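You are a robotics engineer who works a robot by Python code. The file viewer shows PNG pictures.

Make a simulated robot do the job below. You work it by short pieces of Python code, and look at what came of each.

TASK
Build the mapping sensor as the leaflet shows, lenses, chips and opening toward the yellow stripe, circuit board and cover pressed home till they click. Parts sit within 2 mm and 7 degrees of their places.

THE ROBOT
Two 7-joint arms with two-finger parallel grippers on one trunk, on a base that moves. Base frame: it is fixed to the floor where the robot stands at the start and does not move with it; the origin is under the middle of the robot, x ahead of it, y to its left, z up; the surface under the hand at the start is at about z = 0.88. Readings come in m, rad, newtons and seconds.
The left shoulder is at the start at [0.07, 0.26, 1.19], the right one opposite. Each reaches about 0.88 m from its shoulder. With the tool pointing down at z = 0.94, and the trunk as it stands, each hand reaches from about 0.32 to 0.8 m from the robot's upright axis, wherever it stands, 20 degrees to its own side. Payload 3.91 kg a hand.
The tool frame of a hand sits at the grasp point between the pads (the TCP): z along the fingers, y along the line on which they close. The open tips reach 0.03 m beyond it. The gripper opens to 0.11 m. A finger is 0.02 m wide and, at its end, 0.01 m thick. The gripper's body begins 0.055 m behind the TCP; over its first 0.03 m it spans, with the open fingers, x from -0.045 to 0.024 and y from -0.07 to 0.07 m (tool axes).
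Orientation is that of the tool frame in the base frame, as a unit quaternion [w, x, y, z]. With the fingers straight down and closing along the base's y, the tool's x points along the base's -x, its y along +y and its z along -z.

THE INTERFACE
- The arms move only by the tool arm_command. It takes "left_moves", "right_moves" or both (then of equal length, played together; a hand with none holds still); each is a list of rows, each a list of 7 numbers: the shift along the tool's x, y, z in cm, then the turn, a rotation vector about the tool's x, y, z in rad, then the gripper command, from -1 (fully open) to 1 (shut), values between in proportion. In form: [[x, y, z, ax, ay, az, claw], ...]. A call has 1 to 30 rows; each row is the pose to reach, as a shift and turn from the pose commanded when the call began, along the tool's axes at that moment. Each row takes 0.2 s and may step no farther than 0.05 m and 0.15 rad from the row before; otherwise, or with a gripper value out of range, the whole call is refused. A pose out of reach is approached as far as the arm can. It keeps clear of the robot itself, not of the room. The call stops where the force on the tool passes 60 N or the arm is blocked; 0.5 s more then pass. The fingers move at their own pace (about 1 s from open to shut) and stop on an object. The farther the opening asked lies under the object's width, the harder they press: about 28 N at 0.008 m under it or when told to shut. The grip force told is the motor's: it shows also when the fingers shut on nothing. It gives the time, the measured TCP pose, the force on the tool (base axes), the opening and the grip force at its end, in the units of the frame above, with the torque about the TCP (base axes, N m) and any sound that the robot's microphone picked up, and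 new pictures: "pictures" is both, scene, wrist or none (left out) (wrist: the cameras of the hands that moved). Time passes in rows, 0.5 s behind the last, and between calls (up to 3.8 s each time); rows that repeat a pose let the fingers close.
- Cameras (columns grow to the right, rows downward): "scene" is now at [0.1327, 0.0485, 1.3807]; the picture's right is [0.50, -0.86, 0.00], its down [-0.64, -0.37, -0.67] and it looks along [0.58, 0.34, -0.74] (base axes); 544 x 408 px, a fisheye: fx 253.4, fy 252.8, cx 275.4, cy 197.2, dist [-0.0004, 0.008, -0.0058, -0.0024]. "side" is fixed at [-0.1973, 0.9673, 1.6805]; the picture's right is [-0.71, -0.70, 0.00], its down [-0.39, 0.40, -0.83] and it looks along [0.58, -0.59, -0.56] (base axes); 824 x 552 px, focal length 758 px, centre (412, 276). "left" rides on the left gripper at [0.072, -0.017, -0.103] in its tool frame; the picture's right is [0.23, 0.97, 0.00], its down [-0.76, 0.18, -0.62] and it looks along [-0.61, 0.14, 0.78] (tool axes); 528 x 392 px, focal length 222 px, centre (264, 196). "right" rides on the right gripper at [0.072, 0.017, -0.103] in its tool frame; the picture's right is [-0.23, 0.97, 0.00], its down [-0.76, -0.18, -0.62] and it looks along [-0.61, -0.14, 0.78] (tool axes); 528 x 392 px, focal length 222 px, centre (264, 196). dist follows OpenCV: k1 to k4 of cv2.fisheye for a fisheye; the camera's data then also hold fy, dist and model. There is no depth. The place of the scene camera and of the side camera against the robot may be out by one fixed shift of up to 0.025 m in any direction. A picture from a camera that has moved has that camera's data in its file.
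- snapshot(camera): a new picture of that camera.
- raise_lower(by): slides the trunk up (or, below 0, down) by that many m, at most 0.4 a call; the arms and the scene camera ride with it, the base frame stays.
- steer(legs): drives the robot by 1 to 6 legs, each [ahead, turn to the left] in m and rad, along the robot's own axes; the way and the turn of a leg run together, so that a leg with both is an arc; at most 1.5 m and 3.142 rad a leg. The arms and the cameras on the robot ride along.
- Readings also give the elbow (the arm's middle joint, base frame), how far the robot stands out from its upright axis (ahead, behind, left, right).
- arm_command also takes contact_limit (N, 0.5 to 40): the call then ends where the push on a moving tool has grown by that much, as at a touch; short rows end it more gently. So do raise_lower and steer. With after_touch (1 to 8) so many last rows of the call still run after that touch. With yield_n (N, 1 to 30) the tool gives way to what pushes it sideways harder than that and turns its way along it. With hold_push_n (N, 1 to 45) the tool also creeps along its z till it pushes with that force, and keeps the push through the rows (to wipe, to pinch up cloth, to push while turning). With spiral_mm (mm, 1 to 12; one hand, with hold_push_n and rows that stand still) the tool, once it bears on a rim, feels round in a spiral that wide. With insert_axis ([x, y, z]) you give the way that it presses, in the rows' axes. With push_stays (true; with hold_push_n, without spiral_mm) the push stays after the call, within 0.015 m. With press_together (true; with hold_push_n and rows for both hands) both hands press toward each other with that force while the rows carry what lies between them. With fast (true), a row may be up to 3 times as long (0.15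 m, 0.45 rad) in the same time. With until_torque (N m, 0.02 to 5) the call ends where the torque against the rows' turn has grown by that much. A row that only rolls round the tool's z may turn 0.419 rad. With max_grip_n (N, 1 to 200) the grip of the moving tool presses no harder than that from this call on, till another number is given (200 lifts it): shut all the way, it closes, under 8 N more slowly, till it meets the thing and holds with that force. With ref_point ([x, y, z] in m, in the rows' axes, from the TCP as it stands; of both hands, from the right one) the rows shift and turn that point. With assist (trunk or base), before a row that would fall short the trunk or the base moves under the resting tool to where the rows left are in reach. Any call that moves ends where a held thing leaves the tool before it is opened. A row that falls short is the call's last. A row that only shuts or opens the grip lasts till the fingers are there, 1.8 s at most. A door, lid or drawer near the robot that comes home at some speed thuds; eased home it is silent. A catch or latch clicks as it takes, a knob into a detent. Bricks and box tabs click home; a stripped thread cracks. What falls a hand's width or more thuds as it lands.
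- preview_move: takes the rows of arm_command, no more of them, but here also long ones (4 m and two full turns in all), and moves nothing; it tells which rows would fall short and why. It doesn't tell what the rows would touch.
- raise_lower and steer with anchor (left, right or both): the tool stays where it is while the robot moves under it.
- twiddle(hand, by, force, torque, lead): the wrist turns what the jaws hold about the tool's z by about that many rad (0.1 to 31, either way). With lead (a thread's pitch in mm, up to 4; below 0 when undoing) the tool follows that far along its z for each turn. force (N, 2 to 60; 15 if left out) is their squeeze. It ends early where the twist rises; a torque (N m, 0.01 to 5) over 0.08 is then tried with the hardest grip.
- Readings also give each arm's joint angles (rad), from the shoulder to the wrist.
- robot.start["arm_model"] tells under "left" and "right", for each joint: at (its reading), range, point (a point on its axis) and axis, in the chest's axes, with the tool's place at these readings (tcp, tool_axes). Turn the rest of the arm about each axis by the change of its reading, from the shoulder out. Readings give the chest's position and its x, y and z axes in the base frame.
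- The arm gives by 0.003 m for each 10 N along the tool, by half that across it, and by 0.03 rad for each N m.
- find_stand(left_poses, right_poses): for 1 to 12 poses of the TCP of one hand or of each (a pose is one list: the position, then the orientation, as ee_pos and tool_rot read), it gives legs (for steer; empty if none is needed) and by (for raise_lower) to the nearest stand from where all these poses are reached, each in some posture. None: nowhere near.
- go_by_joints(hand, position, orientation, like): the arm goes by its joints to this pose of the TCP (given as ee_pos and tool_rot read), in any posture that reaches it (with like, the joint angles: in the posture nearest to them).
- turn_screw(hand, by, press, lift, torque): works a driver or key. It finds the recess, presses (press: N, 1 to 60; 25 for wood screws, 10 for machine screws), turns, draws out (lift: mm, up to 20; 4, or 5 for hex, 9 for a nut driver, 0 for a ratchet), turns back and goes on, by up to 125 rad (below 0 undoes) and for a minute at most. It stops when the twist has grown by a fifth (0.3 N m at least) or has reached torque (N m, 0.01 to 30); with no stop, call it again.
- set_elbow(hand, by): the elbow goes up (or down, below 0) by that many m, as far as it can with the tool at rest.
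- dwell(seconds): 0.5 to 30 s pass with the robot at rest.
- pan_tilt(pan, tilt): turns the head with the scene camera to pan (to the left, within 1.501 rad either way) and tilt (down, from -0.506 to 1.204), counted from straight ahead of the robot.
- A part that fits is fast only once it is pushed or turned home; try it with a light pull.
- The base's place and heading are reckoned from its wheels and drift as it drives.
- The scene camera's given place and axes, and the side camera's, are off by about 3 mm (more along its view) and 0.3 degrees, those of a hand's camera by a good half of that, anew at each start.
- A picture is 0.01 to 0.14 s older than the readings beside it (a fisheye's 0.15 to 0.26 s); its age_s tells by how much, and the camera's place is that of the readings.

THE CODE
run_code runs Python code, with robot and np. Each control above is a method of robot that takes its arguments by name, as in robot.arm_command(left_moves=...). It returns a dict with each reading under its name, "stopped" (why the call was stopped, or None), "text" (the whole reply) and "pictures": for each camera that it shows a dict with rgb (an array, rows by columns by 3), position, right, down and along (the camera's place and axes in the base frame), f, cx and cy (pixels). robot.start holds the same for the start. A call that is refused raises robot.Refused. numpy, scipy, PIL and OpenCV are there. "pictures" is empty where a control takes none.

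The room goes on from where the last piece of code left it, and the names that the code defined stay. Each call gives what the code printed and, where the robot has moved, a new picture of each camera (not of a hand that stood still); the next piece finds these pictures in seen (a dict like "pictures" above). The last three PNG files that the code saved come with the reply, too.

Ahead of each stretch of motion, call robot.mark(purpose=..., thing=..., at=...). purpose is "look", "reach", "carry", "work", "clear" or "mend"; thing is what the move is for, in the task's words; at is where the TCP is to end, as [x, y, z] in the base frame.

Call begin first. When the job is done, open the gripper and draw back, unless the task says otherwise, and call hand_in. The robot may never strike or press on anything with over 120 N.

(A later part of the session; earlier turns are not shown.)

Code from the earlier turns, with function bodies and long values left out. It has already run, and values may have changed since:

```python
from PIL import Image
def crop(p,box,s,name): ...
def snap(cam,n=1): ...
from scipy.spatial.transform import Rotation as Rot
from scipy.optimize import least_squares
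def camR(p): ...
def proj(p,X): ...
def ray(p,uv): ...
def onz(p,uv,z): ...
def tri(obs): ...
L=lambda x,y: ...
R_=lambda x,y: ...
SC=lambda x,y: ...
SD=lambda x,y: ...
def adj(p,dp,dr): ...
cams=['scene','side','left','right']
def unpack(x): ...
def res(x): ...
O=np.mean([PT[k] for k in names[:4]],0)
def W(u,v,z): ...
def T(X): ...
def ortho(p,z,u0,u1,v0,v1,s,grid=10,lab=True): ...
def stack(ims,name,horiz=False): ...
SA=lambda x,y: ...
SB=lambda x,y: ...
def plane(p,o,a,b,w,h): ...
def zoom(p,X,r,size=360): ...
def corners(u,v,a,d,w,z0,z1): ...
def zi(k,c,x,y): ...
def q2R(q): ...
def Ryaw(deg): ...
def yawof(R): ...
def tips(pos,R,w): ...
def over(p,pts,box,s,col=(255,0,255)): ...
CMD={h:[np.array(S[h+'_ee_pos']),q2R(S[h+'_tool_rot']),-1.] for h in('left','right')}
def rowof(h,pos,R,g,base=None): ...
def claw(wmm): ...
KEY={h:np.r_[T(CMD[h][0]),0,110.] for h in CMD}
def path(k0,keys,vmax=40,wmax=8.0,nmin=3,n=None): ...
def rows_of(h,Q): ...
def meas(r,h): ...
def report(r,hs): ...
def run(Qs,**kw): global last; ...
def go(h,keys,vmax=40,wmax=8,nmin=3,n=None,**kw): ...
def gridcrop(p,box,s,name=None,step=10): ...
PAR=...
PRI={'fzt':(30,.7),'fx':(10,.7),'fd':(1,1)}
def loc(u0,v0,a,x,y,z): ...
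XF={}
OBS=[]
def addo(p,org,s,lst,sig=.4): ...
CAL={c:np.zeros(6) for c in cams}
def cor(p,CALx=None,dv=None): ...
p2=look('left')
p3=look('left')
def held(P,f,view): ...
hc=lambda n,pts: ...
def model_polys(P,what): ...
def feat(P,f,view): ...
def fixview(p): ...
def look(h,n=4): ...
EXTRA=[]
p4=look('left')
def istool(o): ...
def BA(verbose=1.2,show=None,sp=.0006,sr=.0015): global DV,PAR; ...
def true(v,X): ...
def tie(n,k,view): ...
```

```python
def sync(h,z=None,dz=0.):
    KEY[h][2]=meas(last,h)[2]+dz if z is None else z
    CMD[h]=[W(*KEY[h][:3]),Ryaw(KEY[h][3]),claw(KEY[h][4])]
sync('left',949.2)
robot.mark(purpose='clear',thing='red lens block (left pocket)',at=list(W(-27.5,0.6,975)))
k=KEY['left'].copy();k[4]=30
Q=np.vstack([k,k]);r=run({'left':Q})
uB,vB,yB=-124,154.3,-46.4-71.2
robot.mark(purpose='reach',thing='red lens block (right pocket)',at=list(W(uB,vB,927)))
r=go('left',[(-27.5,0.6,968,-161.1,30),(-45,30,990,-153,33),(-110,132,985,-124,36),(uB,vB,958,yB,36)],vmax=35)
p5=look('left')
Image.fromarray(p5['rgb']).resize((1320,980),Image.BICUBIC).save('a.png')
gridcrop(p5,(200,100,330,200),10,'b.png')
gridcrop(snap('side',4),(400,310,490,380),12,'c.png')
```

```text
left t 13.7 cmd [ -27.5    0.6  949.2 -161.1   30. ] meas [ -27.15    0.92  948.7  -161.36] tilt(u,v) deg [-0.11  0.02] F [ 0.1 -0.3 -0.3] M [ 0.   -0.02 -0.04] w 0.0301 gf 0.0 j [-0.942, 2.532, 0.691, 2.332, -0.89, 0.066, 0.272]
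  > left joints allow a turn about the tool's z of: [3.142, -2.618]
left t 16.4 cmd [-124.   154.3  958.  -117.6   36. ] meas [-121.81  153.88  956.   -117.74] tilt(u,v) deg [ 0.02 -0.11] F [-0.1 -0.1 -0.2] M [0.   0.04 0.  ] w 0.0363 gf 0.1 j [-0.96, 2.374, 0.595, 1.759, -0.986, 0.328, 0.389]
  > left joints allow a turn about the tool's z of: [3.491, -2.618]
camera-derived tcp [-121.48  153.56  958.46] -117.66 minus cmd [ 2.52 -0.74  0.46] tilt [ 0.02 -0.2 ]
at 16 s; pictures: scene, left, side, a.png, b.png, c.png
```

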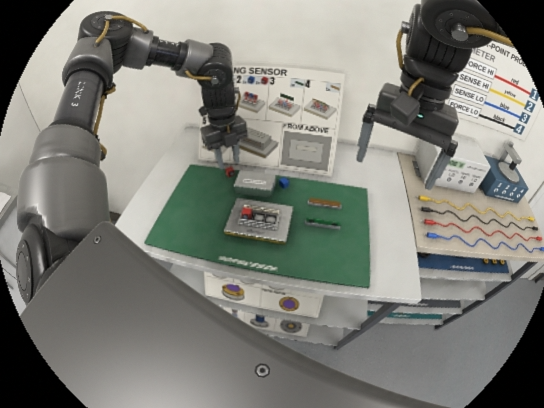

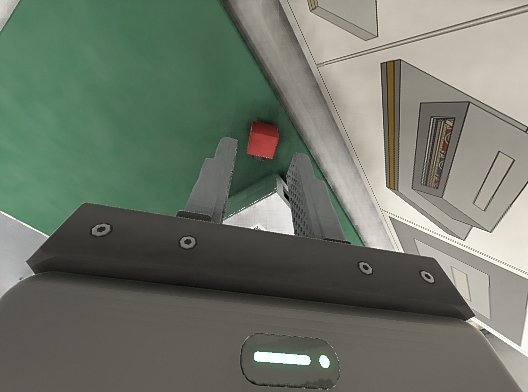

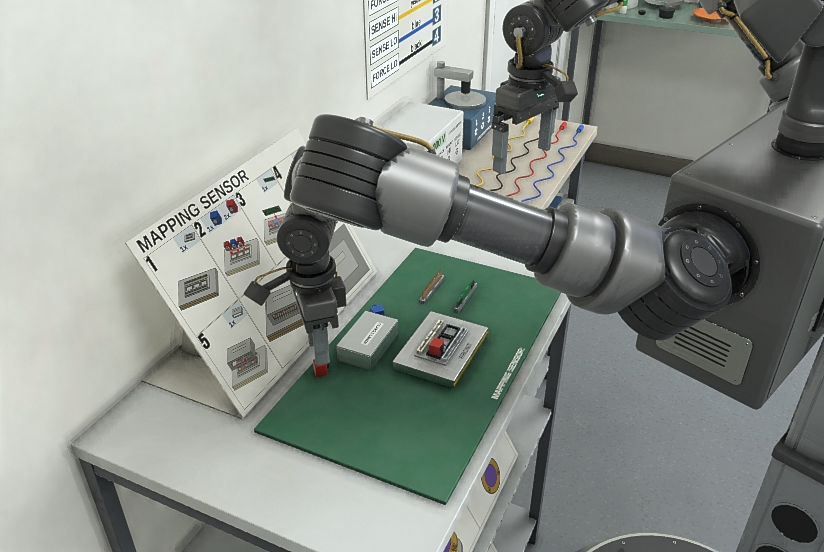

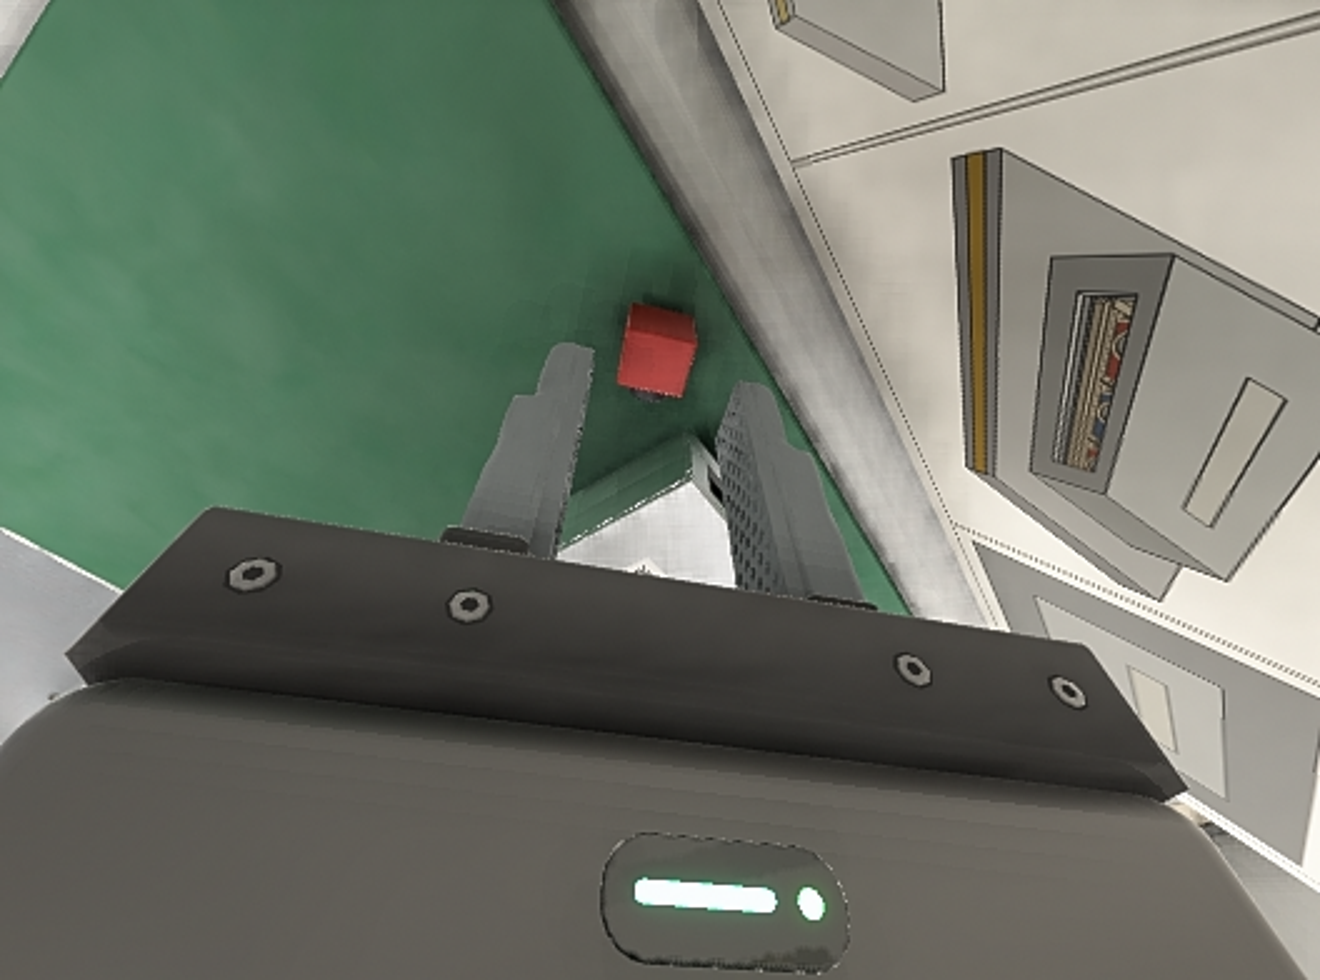

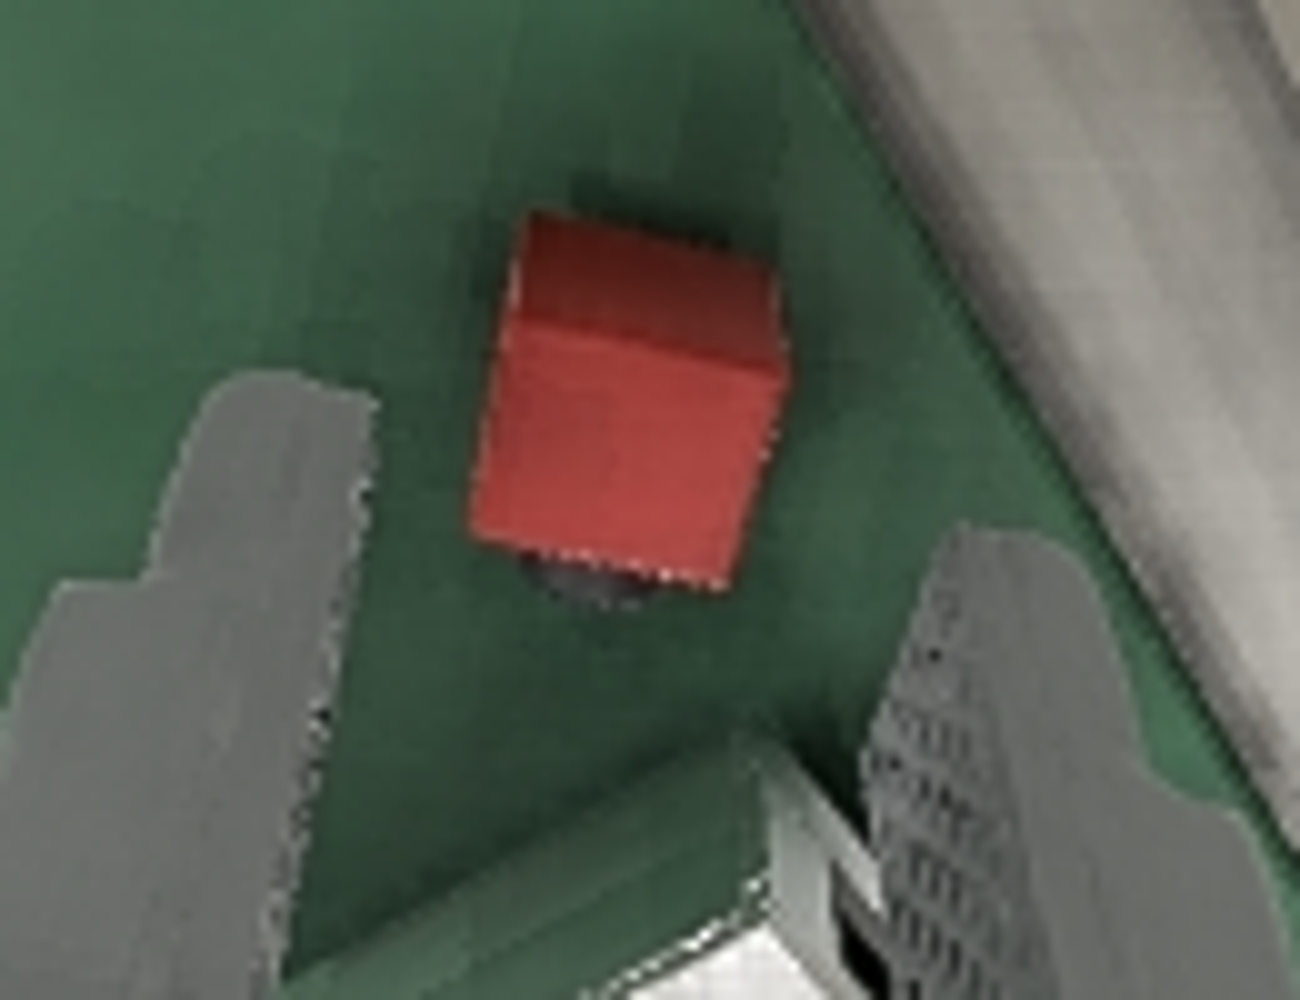

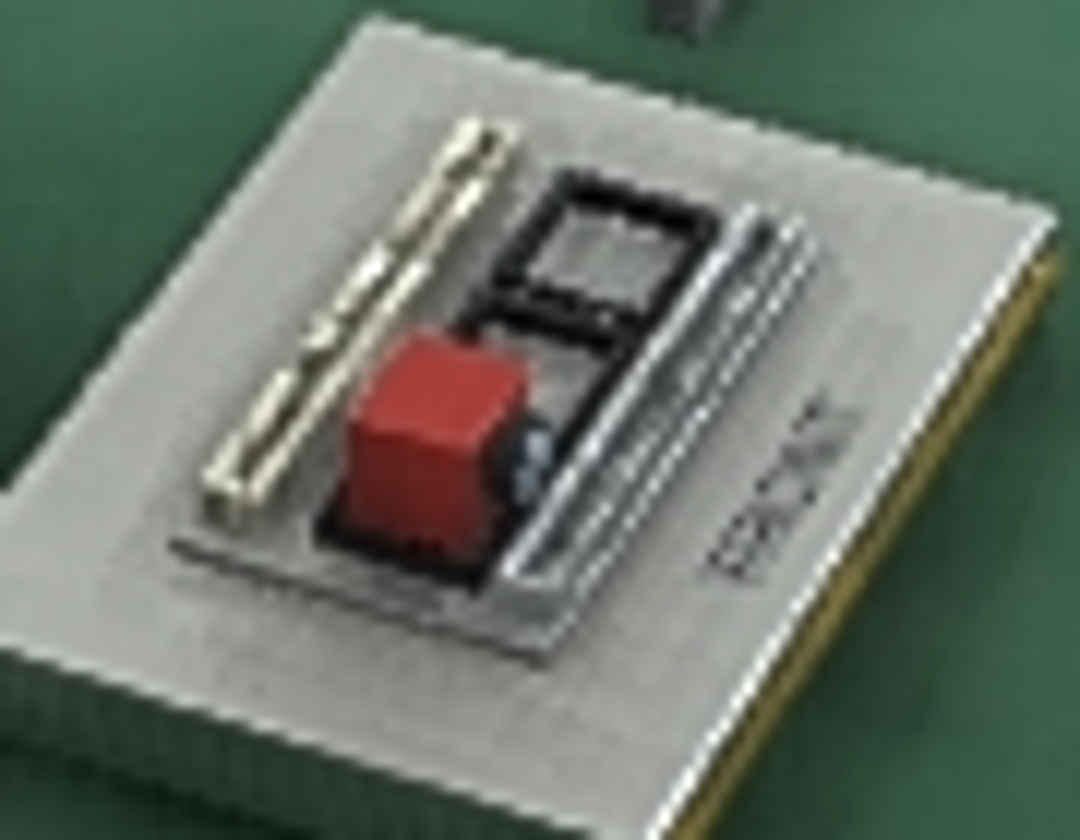

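```python
cc=lambda n,pts:[((n,)+c,q) for c,q in zip([(-1,-1,1),(-1,1,1),(1,1,1),(1,-1,1),(-1,-1,0),(-1,1,0)],pts) if q]
addo(p5,(200,100),10,cc('B',[(512,316),(793,375),(730,594),(468,538),(528,210),(775,265)]),.3)
addo(p5,(200,100),10,[(('cov',-1,1,1),(768,903))],.7)
BA(show=('B','C','m','c'))
d=np.array([PAR['Bu'],PAR['Bv']])-T(true(p5,p5['tcp']))[:2];print(d)
u,v=KEY['left'][:2]+d;y=PAR['Ba']-71.2;z=KEY['left'][2]-(T(true(p5,p5['tcp']))[2]-926.5)
print(u,v,z,y)
assert np.abs(d).max()<4
robot.mark(purpose='reach',thing='red lens block (right pocket)',at=list(W(u,v,z)))
Q=path(KEY['left'],[(u,v,z,y,32)],vmax=12)
Q=np.vstack([Q,[u,v,z,y,32],[u,v,z,y,0],[u,v,z,y,0]])
r=run({'left':Q},max_grip_n=15)
p6=look('left')
gridcrop(p6,(190,100,340,220),8,'a.png')
```

```text
cost 124.1 n 342
mz 888.21(1.2), cd 17.77(0.1), cw 19.91(0.1), cz 909.04(1.2), Bu -122.29(0.5), Bv 152.41(0.5), Ba -46.15(0.4), Cu -36.37(0.5), Cv 113.68(0.5), Ca 1.26(0.3), Chx 50.16(0.3), Chy 29.87(0.3), Cz 918.27(1.2), mRu 269.08(10.0), mRv 175.94(10.0), mLu -268.17(10.0), mLv 176.00(10.0)
{'scene': array([ 0.12,  0.14, -0.16, -0.25,  0.6 ,  1.33]), 'side': array([ 0.11,  0.08, -0.46, -1.01,  0.86,  0.17]), 'left': array([ 0.74,  0.3 ,  0.91, -0.94, -0.98, -0.54]), 'right': array([-0.88,  0.53,  0.71, -1.22, -1.65,  0.12]), 'sh': array([-16.95,  -5.87,   0.33])}
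 view 0 left fitted tcp [-219.46   12.29 1212.67] given [-220.23   11.64 1212.28] read [-220.19   14.45 1212.2 ]
      ('fin', 1, -1, 110) [ 0.2 -1.5]
 view 3 right fitted tcp [ 242.12  -31.96 1160.27] given [ 241.69  -31.98 1160.2 ] read [ 242.62  -30.5  1160.6 ]
      ('U', -1, -1, 1) [1.2 0.1]
 view 4 left fitted tcp [-146.49   49.63  961.48] given [-146.94   49.61  961.22] read [-147.6    52.06  961.5 ]
      ('base', -1, -1, 1) [-0.9  1.5]
      ('pki', -1, 1, 1, -1) [1.5 0.8]
 view 5 left fitted tcp [-25.29  -1.25 962.64] given [-25.11  -1.99 962.81] read [-26.05   0.75 961.4 ]
 view 6 left fitted tcp [-145.42   51.72  926.58] given [-145.43   52.34  926.36] read [-145.78   54.93  925.7 ]
      ('pki', 1, 1, 0, -1) [ 1.1 -1.6]
 view 7 left fitted tcp [-25.88  -0.93 949.41] given [-24.97  -0.51 949.46] read [-27.     0.76 948.9 ]
 view 8 left fitted tcp [-122.02  153.2   957.74] given [-121.48  153.56  958.46] read [-121.81  153.88  956.  ]
[-0.2693 -0.7926]
-124.26926507063041 153.50742709708862 926.7602362226461 -117.34551204242842
left t 18.8 cmd [-124.3  153.5  926.8 -117.3    0. ] meas [-122.15  154.42  927.6  -117.23] tilt(u,v) deg [-0.09 -0.14] F [ 1.  -0.7  0.7] M [ 0.02 -0.02  0.01] w 0.0192 gf 14.0 j [-1.026, 2.372, 0.588, 1.747, -0.937, 0.283, 0.4]
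  > left joints allow a turn about the tool's z of: [3.491, -2.618]
camera-derived tcp [-122.89  152.29  927.41] -117.28 minus cmd [ 1.38 -1.22  0.65] tilt [ 0.04 -0.23]
at 19 s; pictures: scene, left, side, a.png
```

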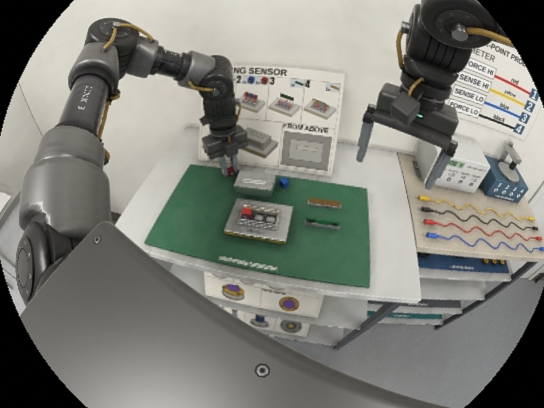

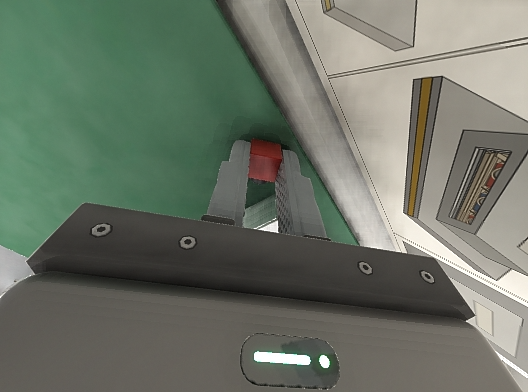

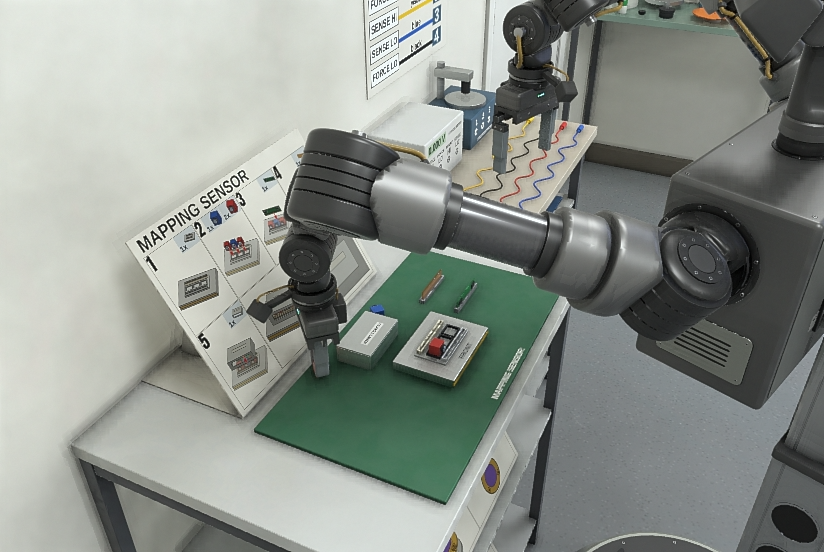

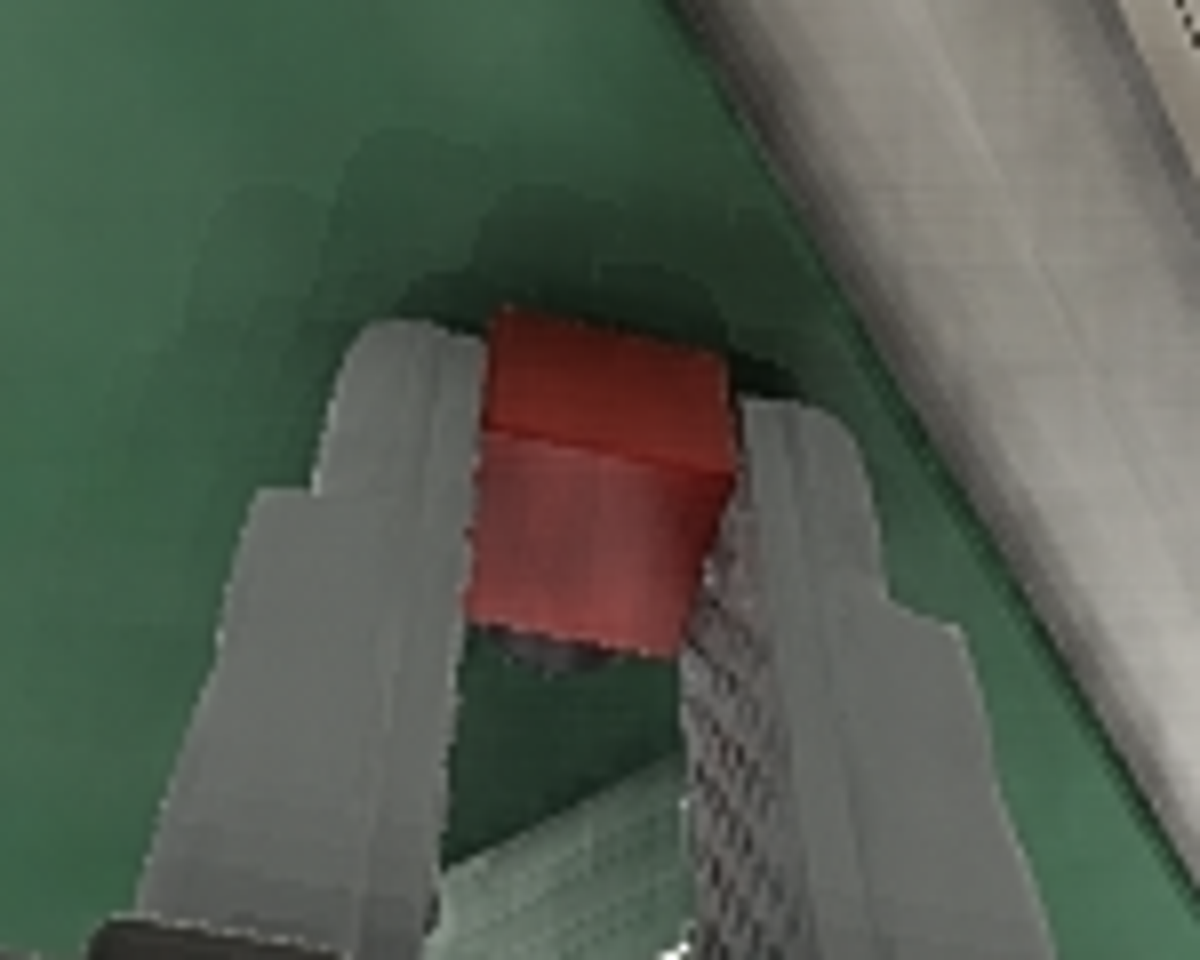

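```python
robot.mark(purpose='carry',thing='red lens block (right pocket)',at=list(W(29,0.2,949)))
r=go('left',[(-123,152,965,-119,0),(-85,112,992,-132,0),(18,12,985,-158,0),(29,0.2,959,-161.1,0)],vmax=35)
p7=look('left')
gridcrop(p7,(130,10,400,230),5,'a.png')
```

```text
left t 21.7 cmd [  29.     0.2  959.  -161.1    0. ] meas [  30.68    0.45  956.6  -161.11] tilt(u,v) deg [-0.26 -0.19] F [ 0.1 -0.7 -1.2] M [ 0.04 -0.01  0.01] w 0.0192 gf 14.0 j [-1.15, 2.56, 1.086, 2.269, -1.166, 0.119, 0.387]
  > left joints allow a turn about the tool's z of: [3.316, -2.618]
camera-derived tcp [ 31.28  -1.17 958.13] -160.91 minus cmd [ 2.28 -1.37 -0.87] tilt [-0.22 -0.08]
at 22 s; pictures: scene, left, side, a.png
```

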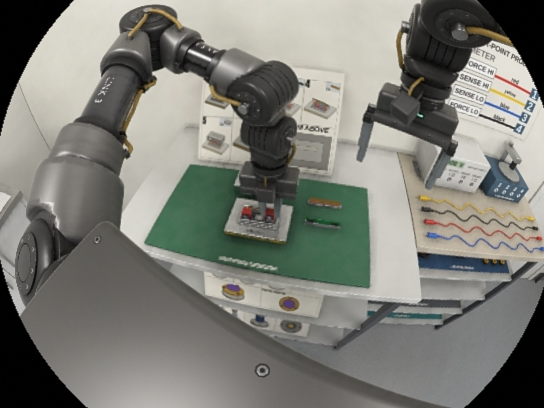

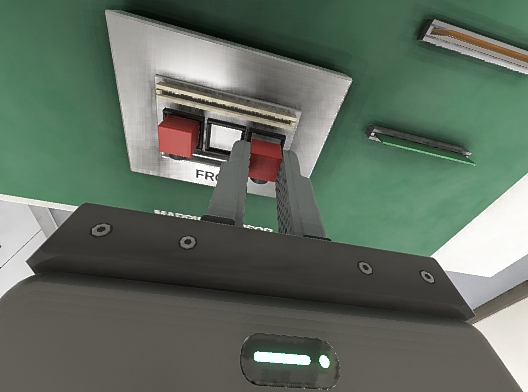

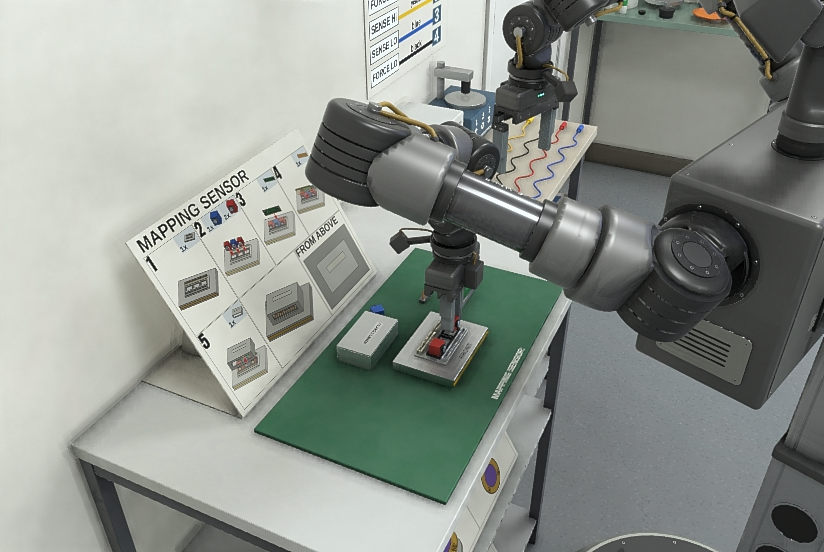

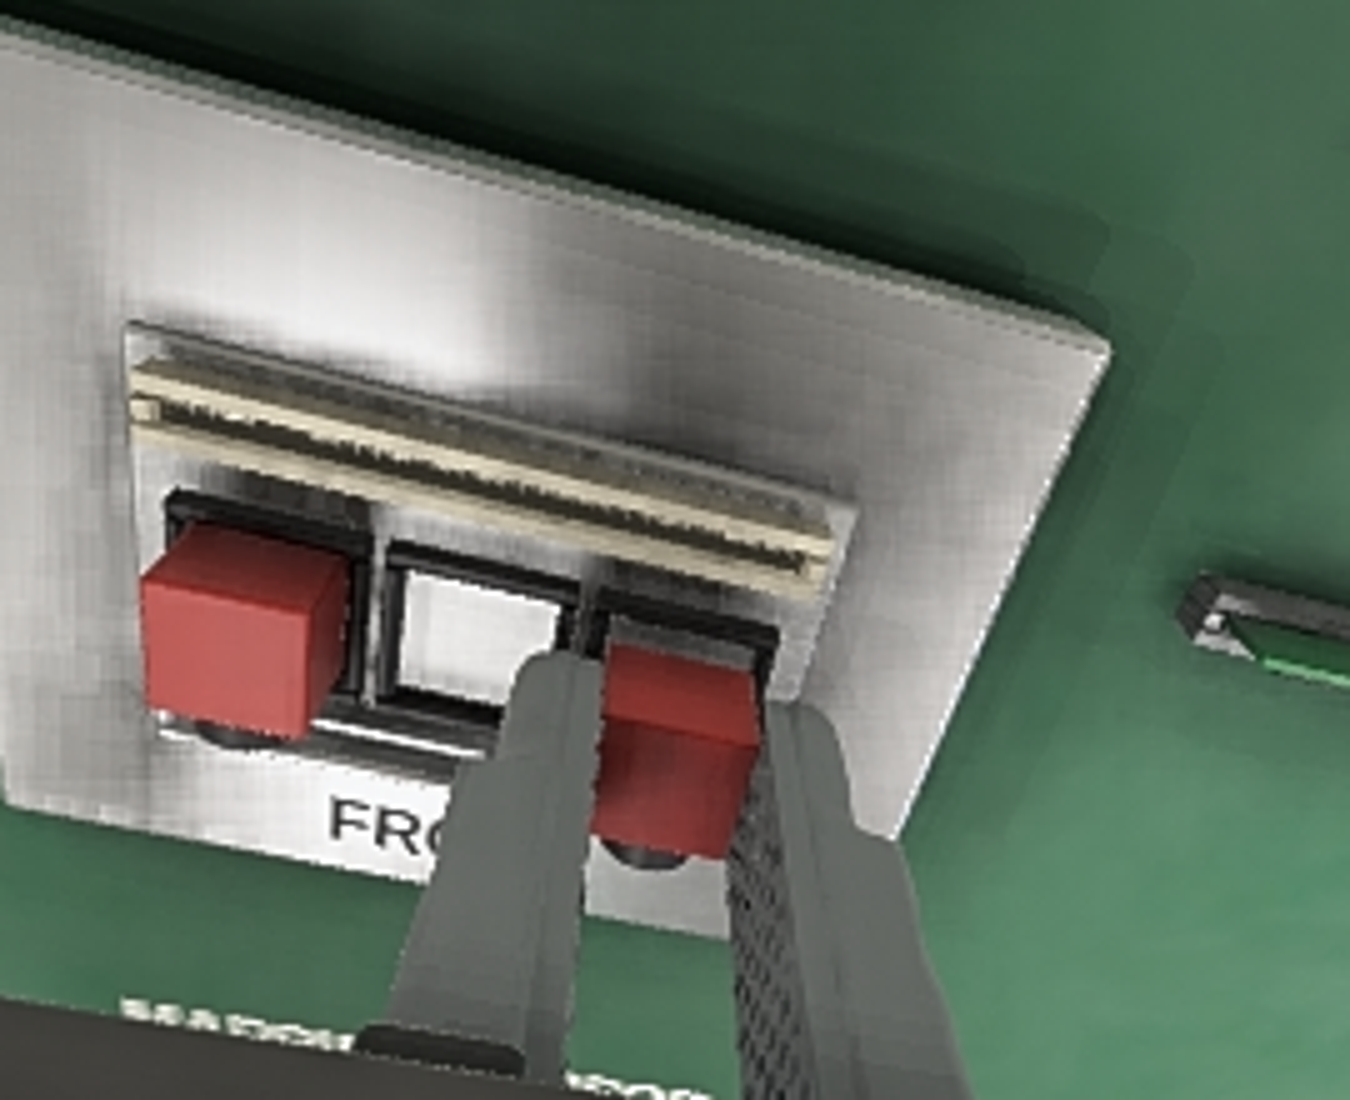

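```python
def placed(P,f,view):
    n=f[4];return loc(P[n+'u'],P[n+'v'],P[n+'a'],f[1]*P['cd']/2,f[2]*P['cw']/2,P[n+'z']+(P['cz']-P['mz'])*f[3])
XF['put']=placed
PAR.update(qAu=-26,qAv=-2,qAa=-90,qAz=910.5,hBx=0,hBy=0,hBz=38,hBa=0);PRI['hBy']=(0,.2);PRI['hBa']=(0,.4)
addo(p7,(130,10),5,[(('pl',1,1),(1113,350)),(('pl',-1,-1),(4,803)),(('base',-1,1,1),(124,328)),(('base',1,1,1),(858,510)),(('sock',-1,1,1),(132,372)),(('sock',-1,-1,1),(133,436)),(('sock',1,1,1),(833,543)),(('sock',1,-1,1),(817,601)),
 (('pko',-1,1,0,-1),(176,487)),(('pko',-1,1,0,0),(390,539)),(('pko',1,1,0,1),(778,628)),(('pki',-1,1,1,0),(409,568)),(('pki',1,1,1,0),(561,604)),(('pki',-1,-1,0,0),(399,682)),(('pki',-1,1,1,1),(611,613)),
 (('put',-1,-1,1,'qA'),(140,578)),(('put',-1,1,1,'qA'),(309,616)),(('put',1,1,1,'qA'),(305,741)),(('put',1,-1,1,'qA'),(145,706))]+hc('hB',[(603,717),(758,747),(725,860),None,(607,643),(752,672)]))
addo(p7,(0,0),1,[(('pl',-1,1),(106,10))],.7)
addo(p6,(190,100),8,hc('hB',[(485,427),(735,476),(679,658),None,(494,307),(725,353)]),.3)
addo(p6,(190,100),8,[(('cov',-1,1,1),(694,935))],2)
EXTRA.append(tie('hB','B',p6))
BA(show=('p','h','q','k','b','s'),verbose=1.6)
hb=T(true(p7,held(PAR,('held',0,0,0,'hB'),p7)));pk=T(feat(PAR,('pki',0,0,0,1),None));print('held',hb,'pocket',pk,'left pocket',T(feat(PAR,('pki',0,0,0,-1),None)))
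k=KEY['left'].copy();k[:3]+=pk-hb;print(k)
print(robot.preview_move(left_moves=rows_of('left',[k]))['text'])
```

```text
cost 148.8 n 404
pu 2.80(0.3), pv 1.20(0.3), pa -0.02(0.1), phx 72.01(0.2), phy 51.75(0.2), pz 905.60(1.1), bhx 46.95(0.2), bhy 26.50(0.1), bz 910.47(1.1), sv 19.92(0.1), shx 43.64(0.1), shy 3.95(0.1), sz 917.05(1.1), kv -3.12(0.1), kp 28.23(0.1), khx 12.96(0.1), khy 11.59(0.1), kix 10.71(0.1), kiy 9.53(0.1), kz 914.62(1.1), hAx -1.18(0.4), hAy -0.03(0.1), hAz 38.18(1.2), hAa 0.42(0.2), qAu -25.88(0.6), qAv -2.63(0.8), qAa -90.61(0.6), qAz 910.43(1.8), hBx -0.96(0.4), hBy 0.09(0.1), hBz 39.15(1.2), hBa 0.35(0.3)
{'scene': array([ 0.12,  0.07, -0.46, -0.17,  0.39,  1.21]), 'side': array([ 0.07,  0.2 , -0.24, -0.78,  1.01,  0.23]), 'left': array([ 0.68,  0.36,  0.97, -1.22, -0.88, -0.62]), 'right': array([-0.9 ,  0.59,  0.83, -1.36, -1.55,  0.  ]), 'sh': array([-16.66,  -6.03,   0.05])}
 view 0 left fitted tcp [-219.4    12.21 1212.64] given [-220.23   11.64 1212.28] read [-220.19   14.45 1212.2 ]
 view 3 right fitted tcp [ 242.14  -31.94 1160.27] given [ 241.69  -31.98 1160.2 ] read [ 242.62  -30.5  1160.6 ]
 view 4 left fitted tcp [-146.43   49.62  961.43] given [-146.94   49.61  961.22] read [-147.6    52.06  961.5 ]
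 view 5 left fitted tcp [-25.12  -1.   962.67] given [-25.11  -1.99 962.81] read [-26.05   0.75 961.4 ]
 view 6 left fitted tcp [-145.37   51.72  926.57] given [-145.43   52.34  926.36] read [-145.78   54.93  925.7 ]
      ('pki', 1, 1, 0, -1) [ 1.2 -1.6]
 view 7 left fitted tcp [-25.71  -0.67 949.44] given [-24.97  -0.51 949.46] read [-27.     0.76 948.9 ]
 view 8 left fitted tcp [-121.87  153.06  957.72] given [-121.48  153.56  958.46] read [-121.81  153.88  956.  ]
 view 9 left fitted tcp [ 30.83  -1.92 958.03] given [ 31.28  -1.17 958.13] read [ 30.68   0.45 956.6 ]
 view 10 left fitted tcp [-122.99  152.8   927.56] given [-122.89  152.29  927.41] read [-122.15  154.42  927.6 ]
      ('cov', -1, 1, 1) [2.  1.2]
held [ 30.7728  -2.9491 918.8815] pocket [ 31.0266  -1.9312 910.4715] left pocket [-25.4249  -1.9156 910.4715]
[  29.2538    1.2179  950.59   -161.1       0.    ]
every row is in reach
at 22 s; pictures: scene, side
```

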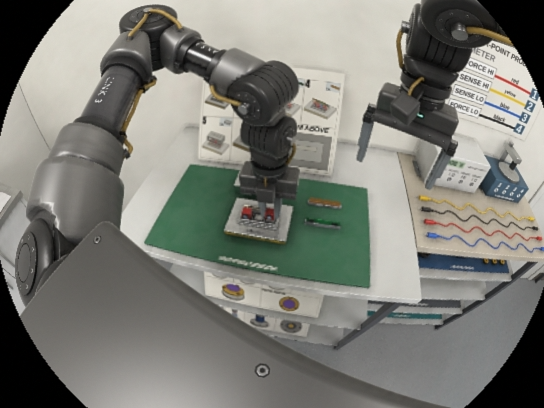

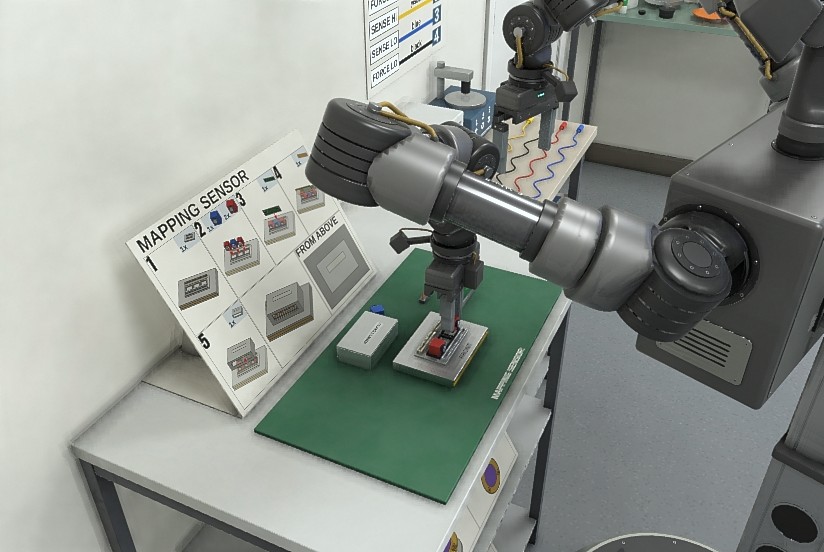

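```python
r=go('left',[(29.2,1.0,957,-161.1,0),(29.2,1.0,948,-161.1,0)],vmax=2.5,contact_limit=4)
p8=look('left')
print('held cube bottom centre',T(held(PAR,('held',0,0,0,'hB'),p8)))
gridcrop(p8,(130,10,400,230),5,'a.png')
```

```text
left t 23.6 cmd [  29.2    1.   948.  -161.1    0. ] meas [  30.06    1.72  950.9  -161.  ] tilt(u,v) deg [-0.13 -0.09] F [ 0.6 -0.1 -0.1] M [ 0.01 -0.03  0.02] w 0.0192 gf 13.9 j [-1.159, 2.562, 1.075, 2.262, -1.157, 0.106, 0.379]
STOPPED stopped in row 7 (left hand): the force on the tool changed by as much as was asked; the commanded pose now lies on the row's line, as far along as the tool got
  > left joints allow a turn about the tool's z of: [3.316, -2.618]
  > stopped in row 7 (left hand): the force on the tool changed by as much as was asked; the commanded pose now lies on the row's line, as far along as the tool got
camera-derived tcp [ 29.34  -0.54 952.27] -160.82 minus cmd [ 0.14 -1.54  4.27] tilt [-0.22 -0.19]
held cube bottom centre [ 29.2848  -1.6221 913.129 ]
at 24 s; pictures: scene, left, side, a.png
```

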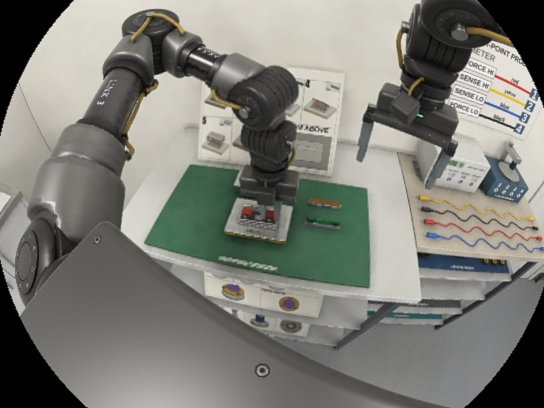

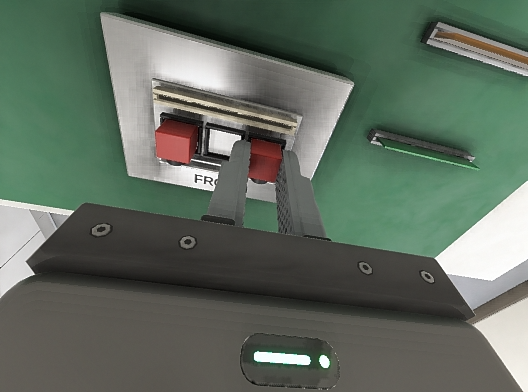

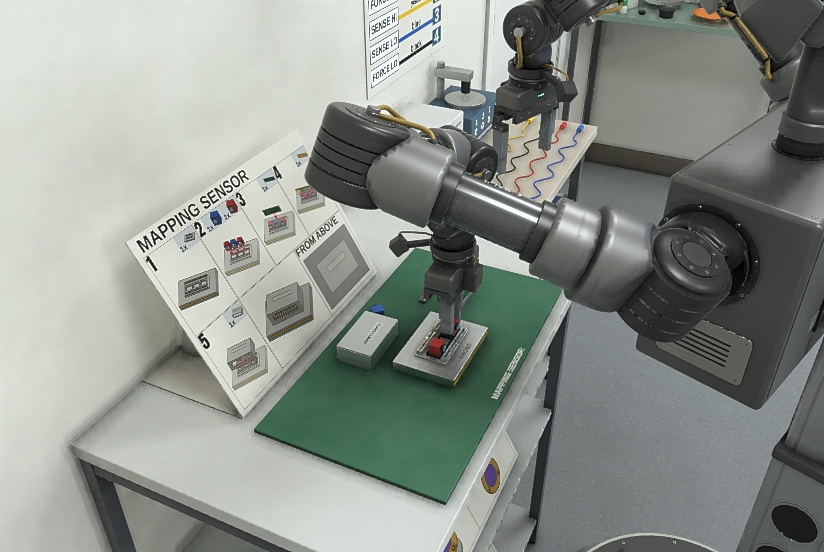

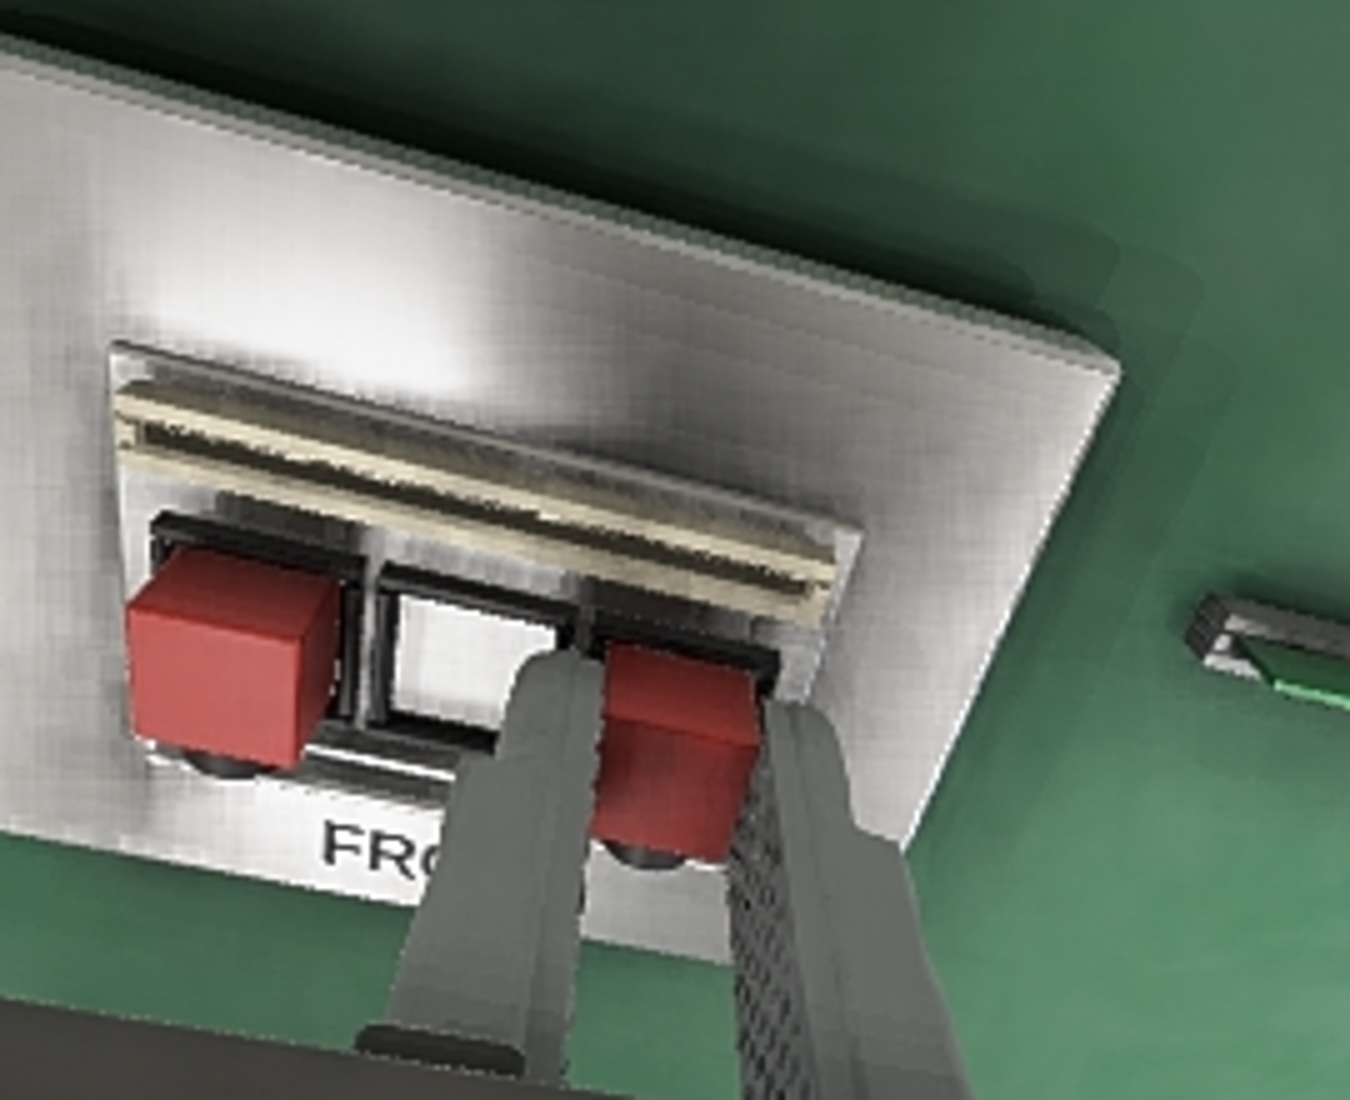

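```python
def pnp(v,sp=.0008,sr=.0015):
    g=[o for o in OBS if o[0] is v and not istool(o)];X=np.array([feat(PAR,o[1],v) for o in g]);U=np.array([o[2] for o in g]);sg=np.array([o[3] for o in g])[:,None]
    f=lambda d:np.r_[((proj(cor(v,None,d/1000),X)-U)/sg).ravel(),d/1000/np.array([sp]*3+[sr]*3)]
    s=least_squares(f,np.zeros(6));v['dv']=s.x/1000;print('pnp',np.round(s.x,2),'rms',np.round(np.sqrt(np.mean(s.fun[:-6]**2)),2),'tcp',np.round(T(true(v,v['tcp'])),2))
addo(p8,(130,10),5,[(('pl',1,1),(1123,368)),(('base',-1,1,1),(110,347)),(('base',1,1,1),(864,533)),(('sock',-1,1,1),(116,395)),(('sock',-1,-1,1),(117,462)),(('sock',1,1,1),(838,566)),(('sock',1,-1,1),(822,628)),
 (('pko',-1,1,0,-1),(162,511)),(('pko',-1,1,0,0),(385,561)),(('pko',1,1,0,1),(779,652)),(('pki',-1,1,1,0),(399,595)),(('pki',1,1,1,0),(558,629)),(('pki',-1,-1,0,0),(392,708))])
addo(p8,(0,0),1,[(('pl',-1,1),(100,13)),(('pl',-1,-1),(127,176))],.7)
pnp(p8);print(T(true(p8,held(PAR,('held',0,0,0,'hB'),p8))),pk)
```

```text
pnp [ 0.08 -1.06  0.05 -1.27 -0.77 -0.63] rms 0.93 tcp [ 30.47  -0.78 952.33]
[ 30.4753  -1.8499 913.1824] [ 31.0266  -1.9312 910.4715]
at 24 s; pictures: none, as the robot has not moved
```

```python
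p8b=snap('left',8)
sq=[(-1,-1),(1,-1),(1,1),(-1,1)]
q=cor(p8,None,p8['dv']);q['rgb']=p8b['rgb']
a=gridcrop(p8b,(225,120,305,190),14);a.save('a.png')
over(q,model_polys(PAR,['pko','pki']),(225,120,305,190),14).save('b.png')
gridcrop(snap('side',6),(415,305,485,370),14,'c.png')
print(last['text'])
```

```text
t: 23.6
left_ee_pos: [0.4187, 0.2304, 0.9509]
left_tool_rot: [-0.001, 0.986, 0.165, -0.001]
left_contact_force: [0.1, -0.6, -0.1]
left_torque: [-0.03, -0.02, 0.02]
left_grip_width: 0.0192
left_grip_force: 13.9
left_joint angles: [-1.159, 2.562, 1.075, 2.262, -1.157, 0.106, 0.379]
left_elbow: [0.3789, 0.4457, 1.3112]
right_ee_pos: [0.4567, 0.0188, 1.1605]
right_tool_rot: [0.0, 0.0, 1.0, 0.0]
right_contact_force: [-0.4, -0.1, 1.5]
right_torque: [0.01, 0.0, -0.02]
right_grip_width: 0.1097
right_grip_force: 0.0
right_joint angles: [2.374, -0.058, -1.915, 1.607, -1.133, 0.785, -3.011]
right_elbow: [0.3419, -0.209, 1.4522]
left joints allow a turn about the tool's z of: [3.316, -2.618]
trunk travel left (down, up): [-0.7, 0.24]
robot x, y, heading: [-0.0013, 0.001, 0.0]
stands out: [0.509, 0.284, 0.521, 0.323]
chest position: [0.0, 0.0006, 1.1892]
chest axes: [[1.0, 0.0, 0.0], [0.0, 1.0, 0.0], [0.0, 0.0, 1.0]]
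head pan, tilt: [0.529, 0.836]
stopped in row 7 (left hand): the force on the tool changed by as much as was asked; the commanded pose now lies on the row's line, as far along as the tool got
at 24 s; pictures: a.png, b.png, c.png
```

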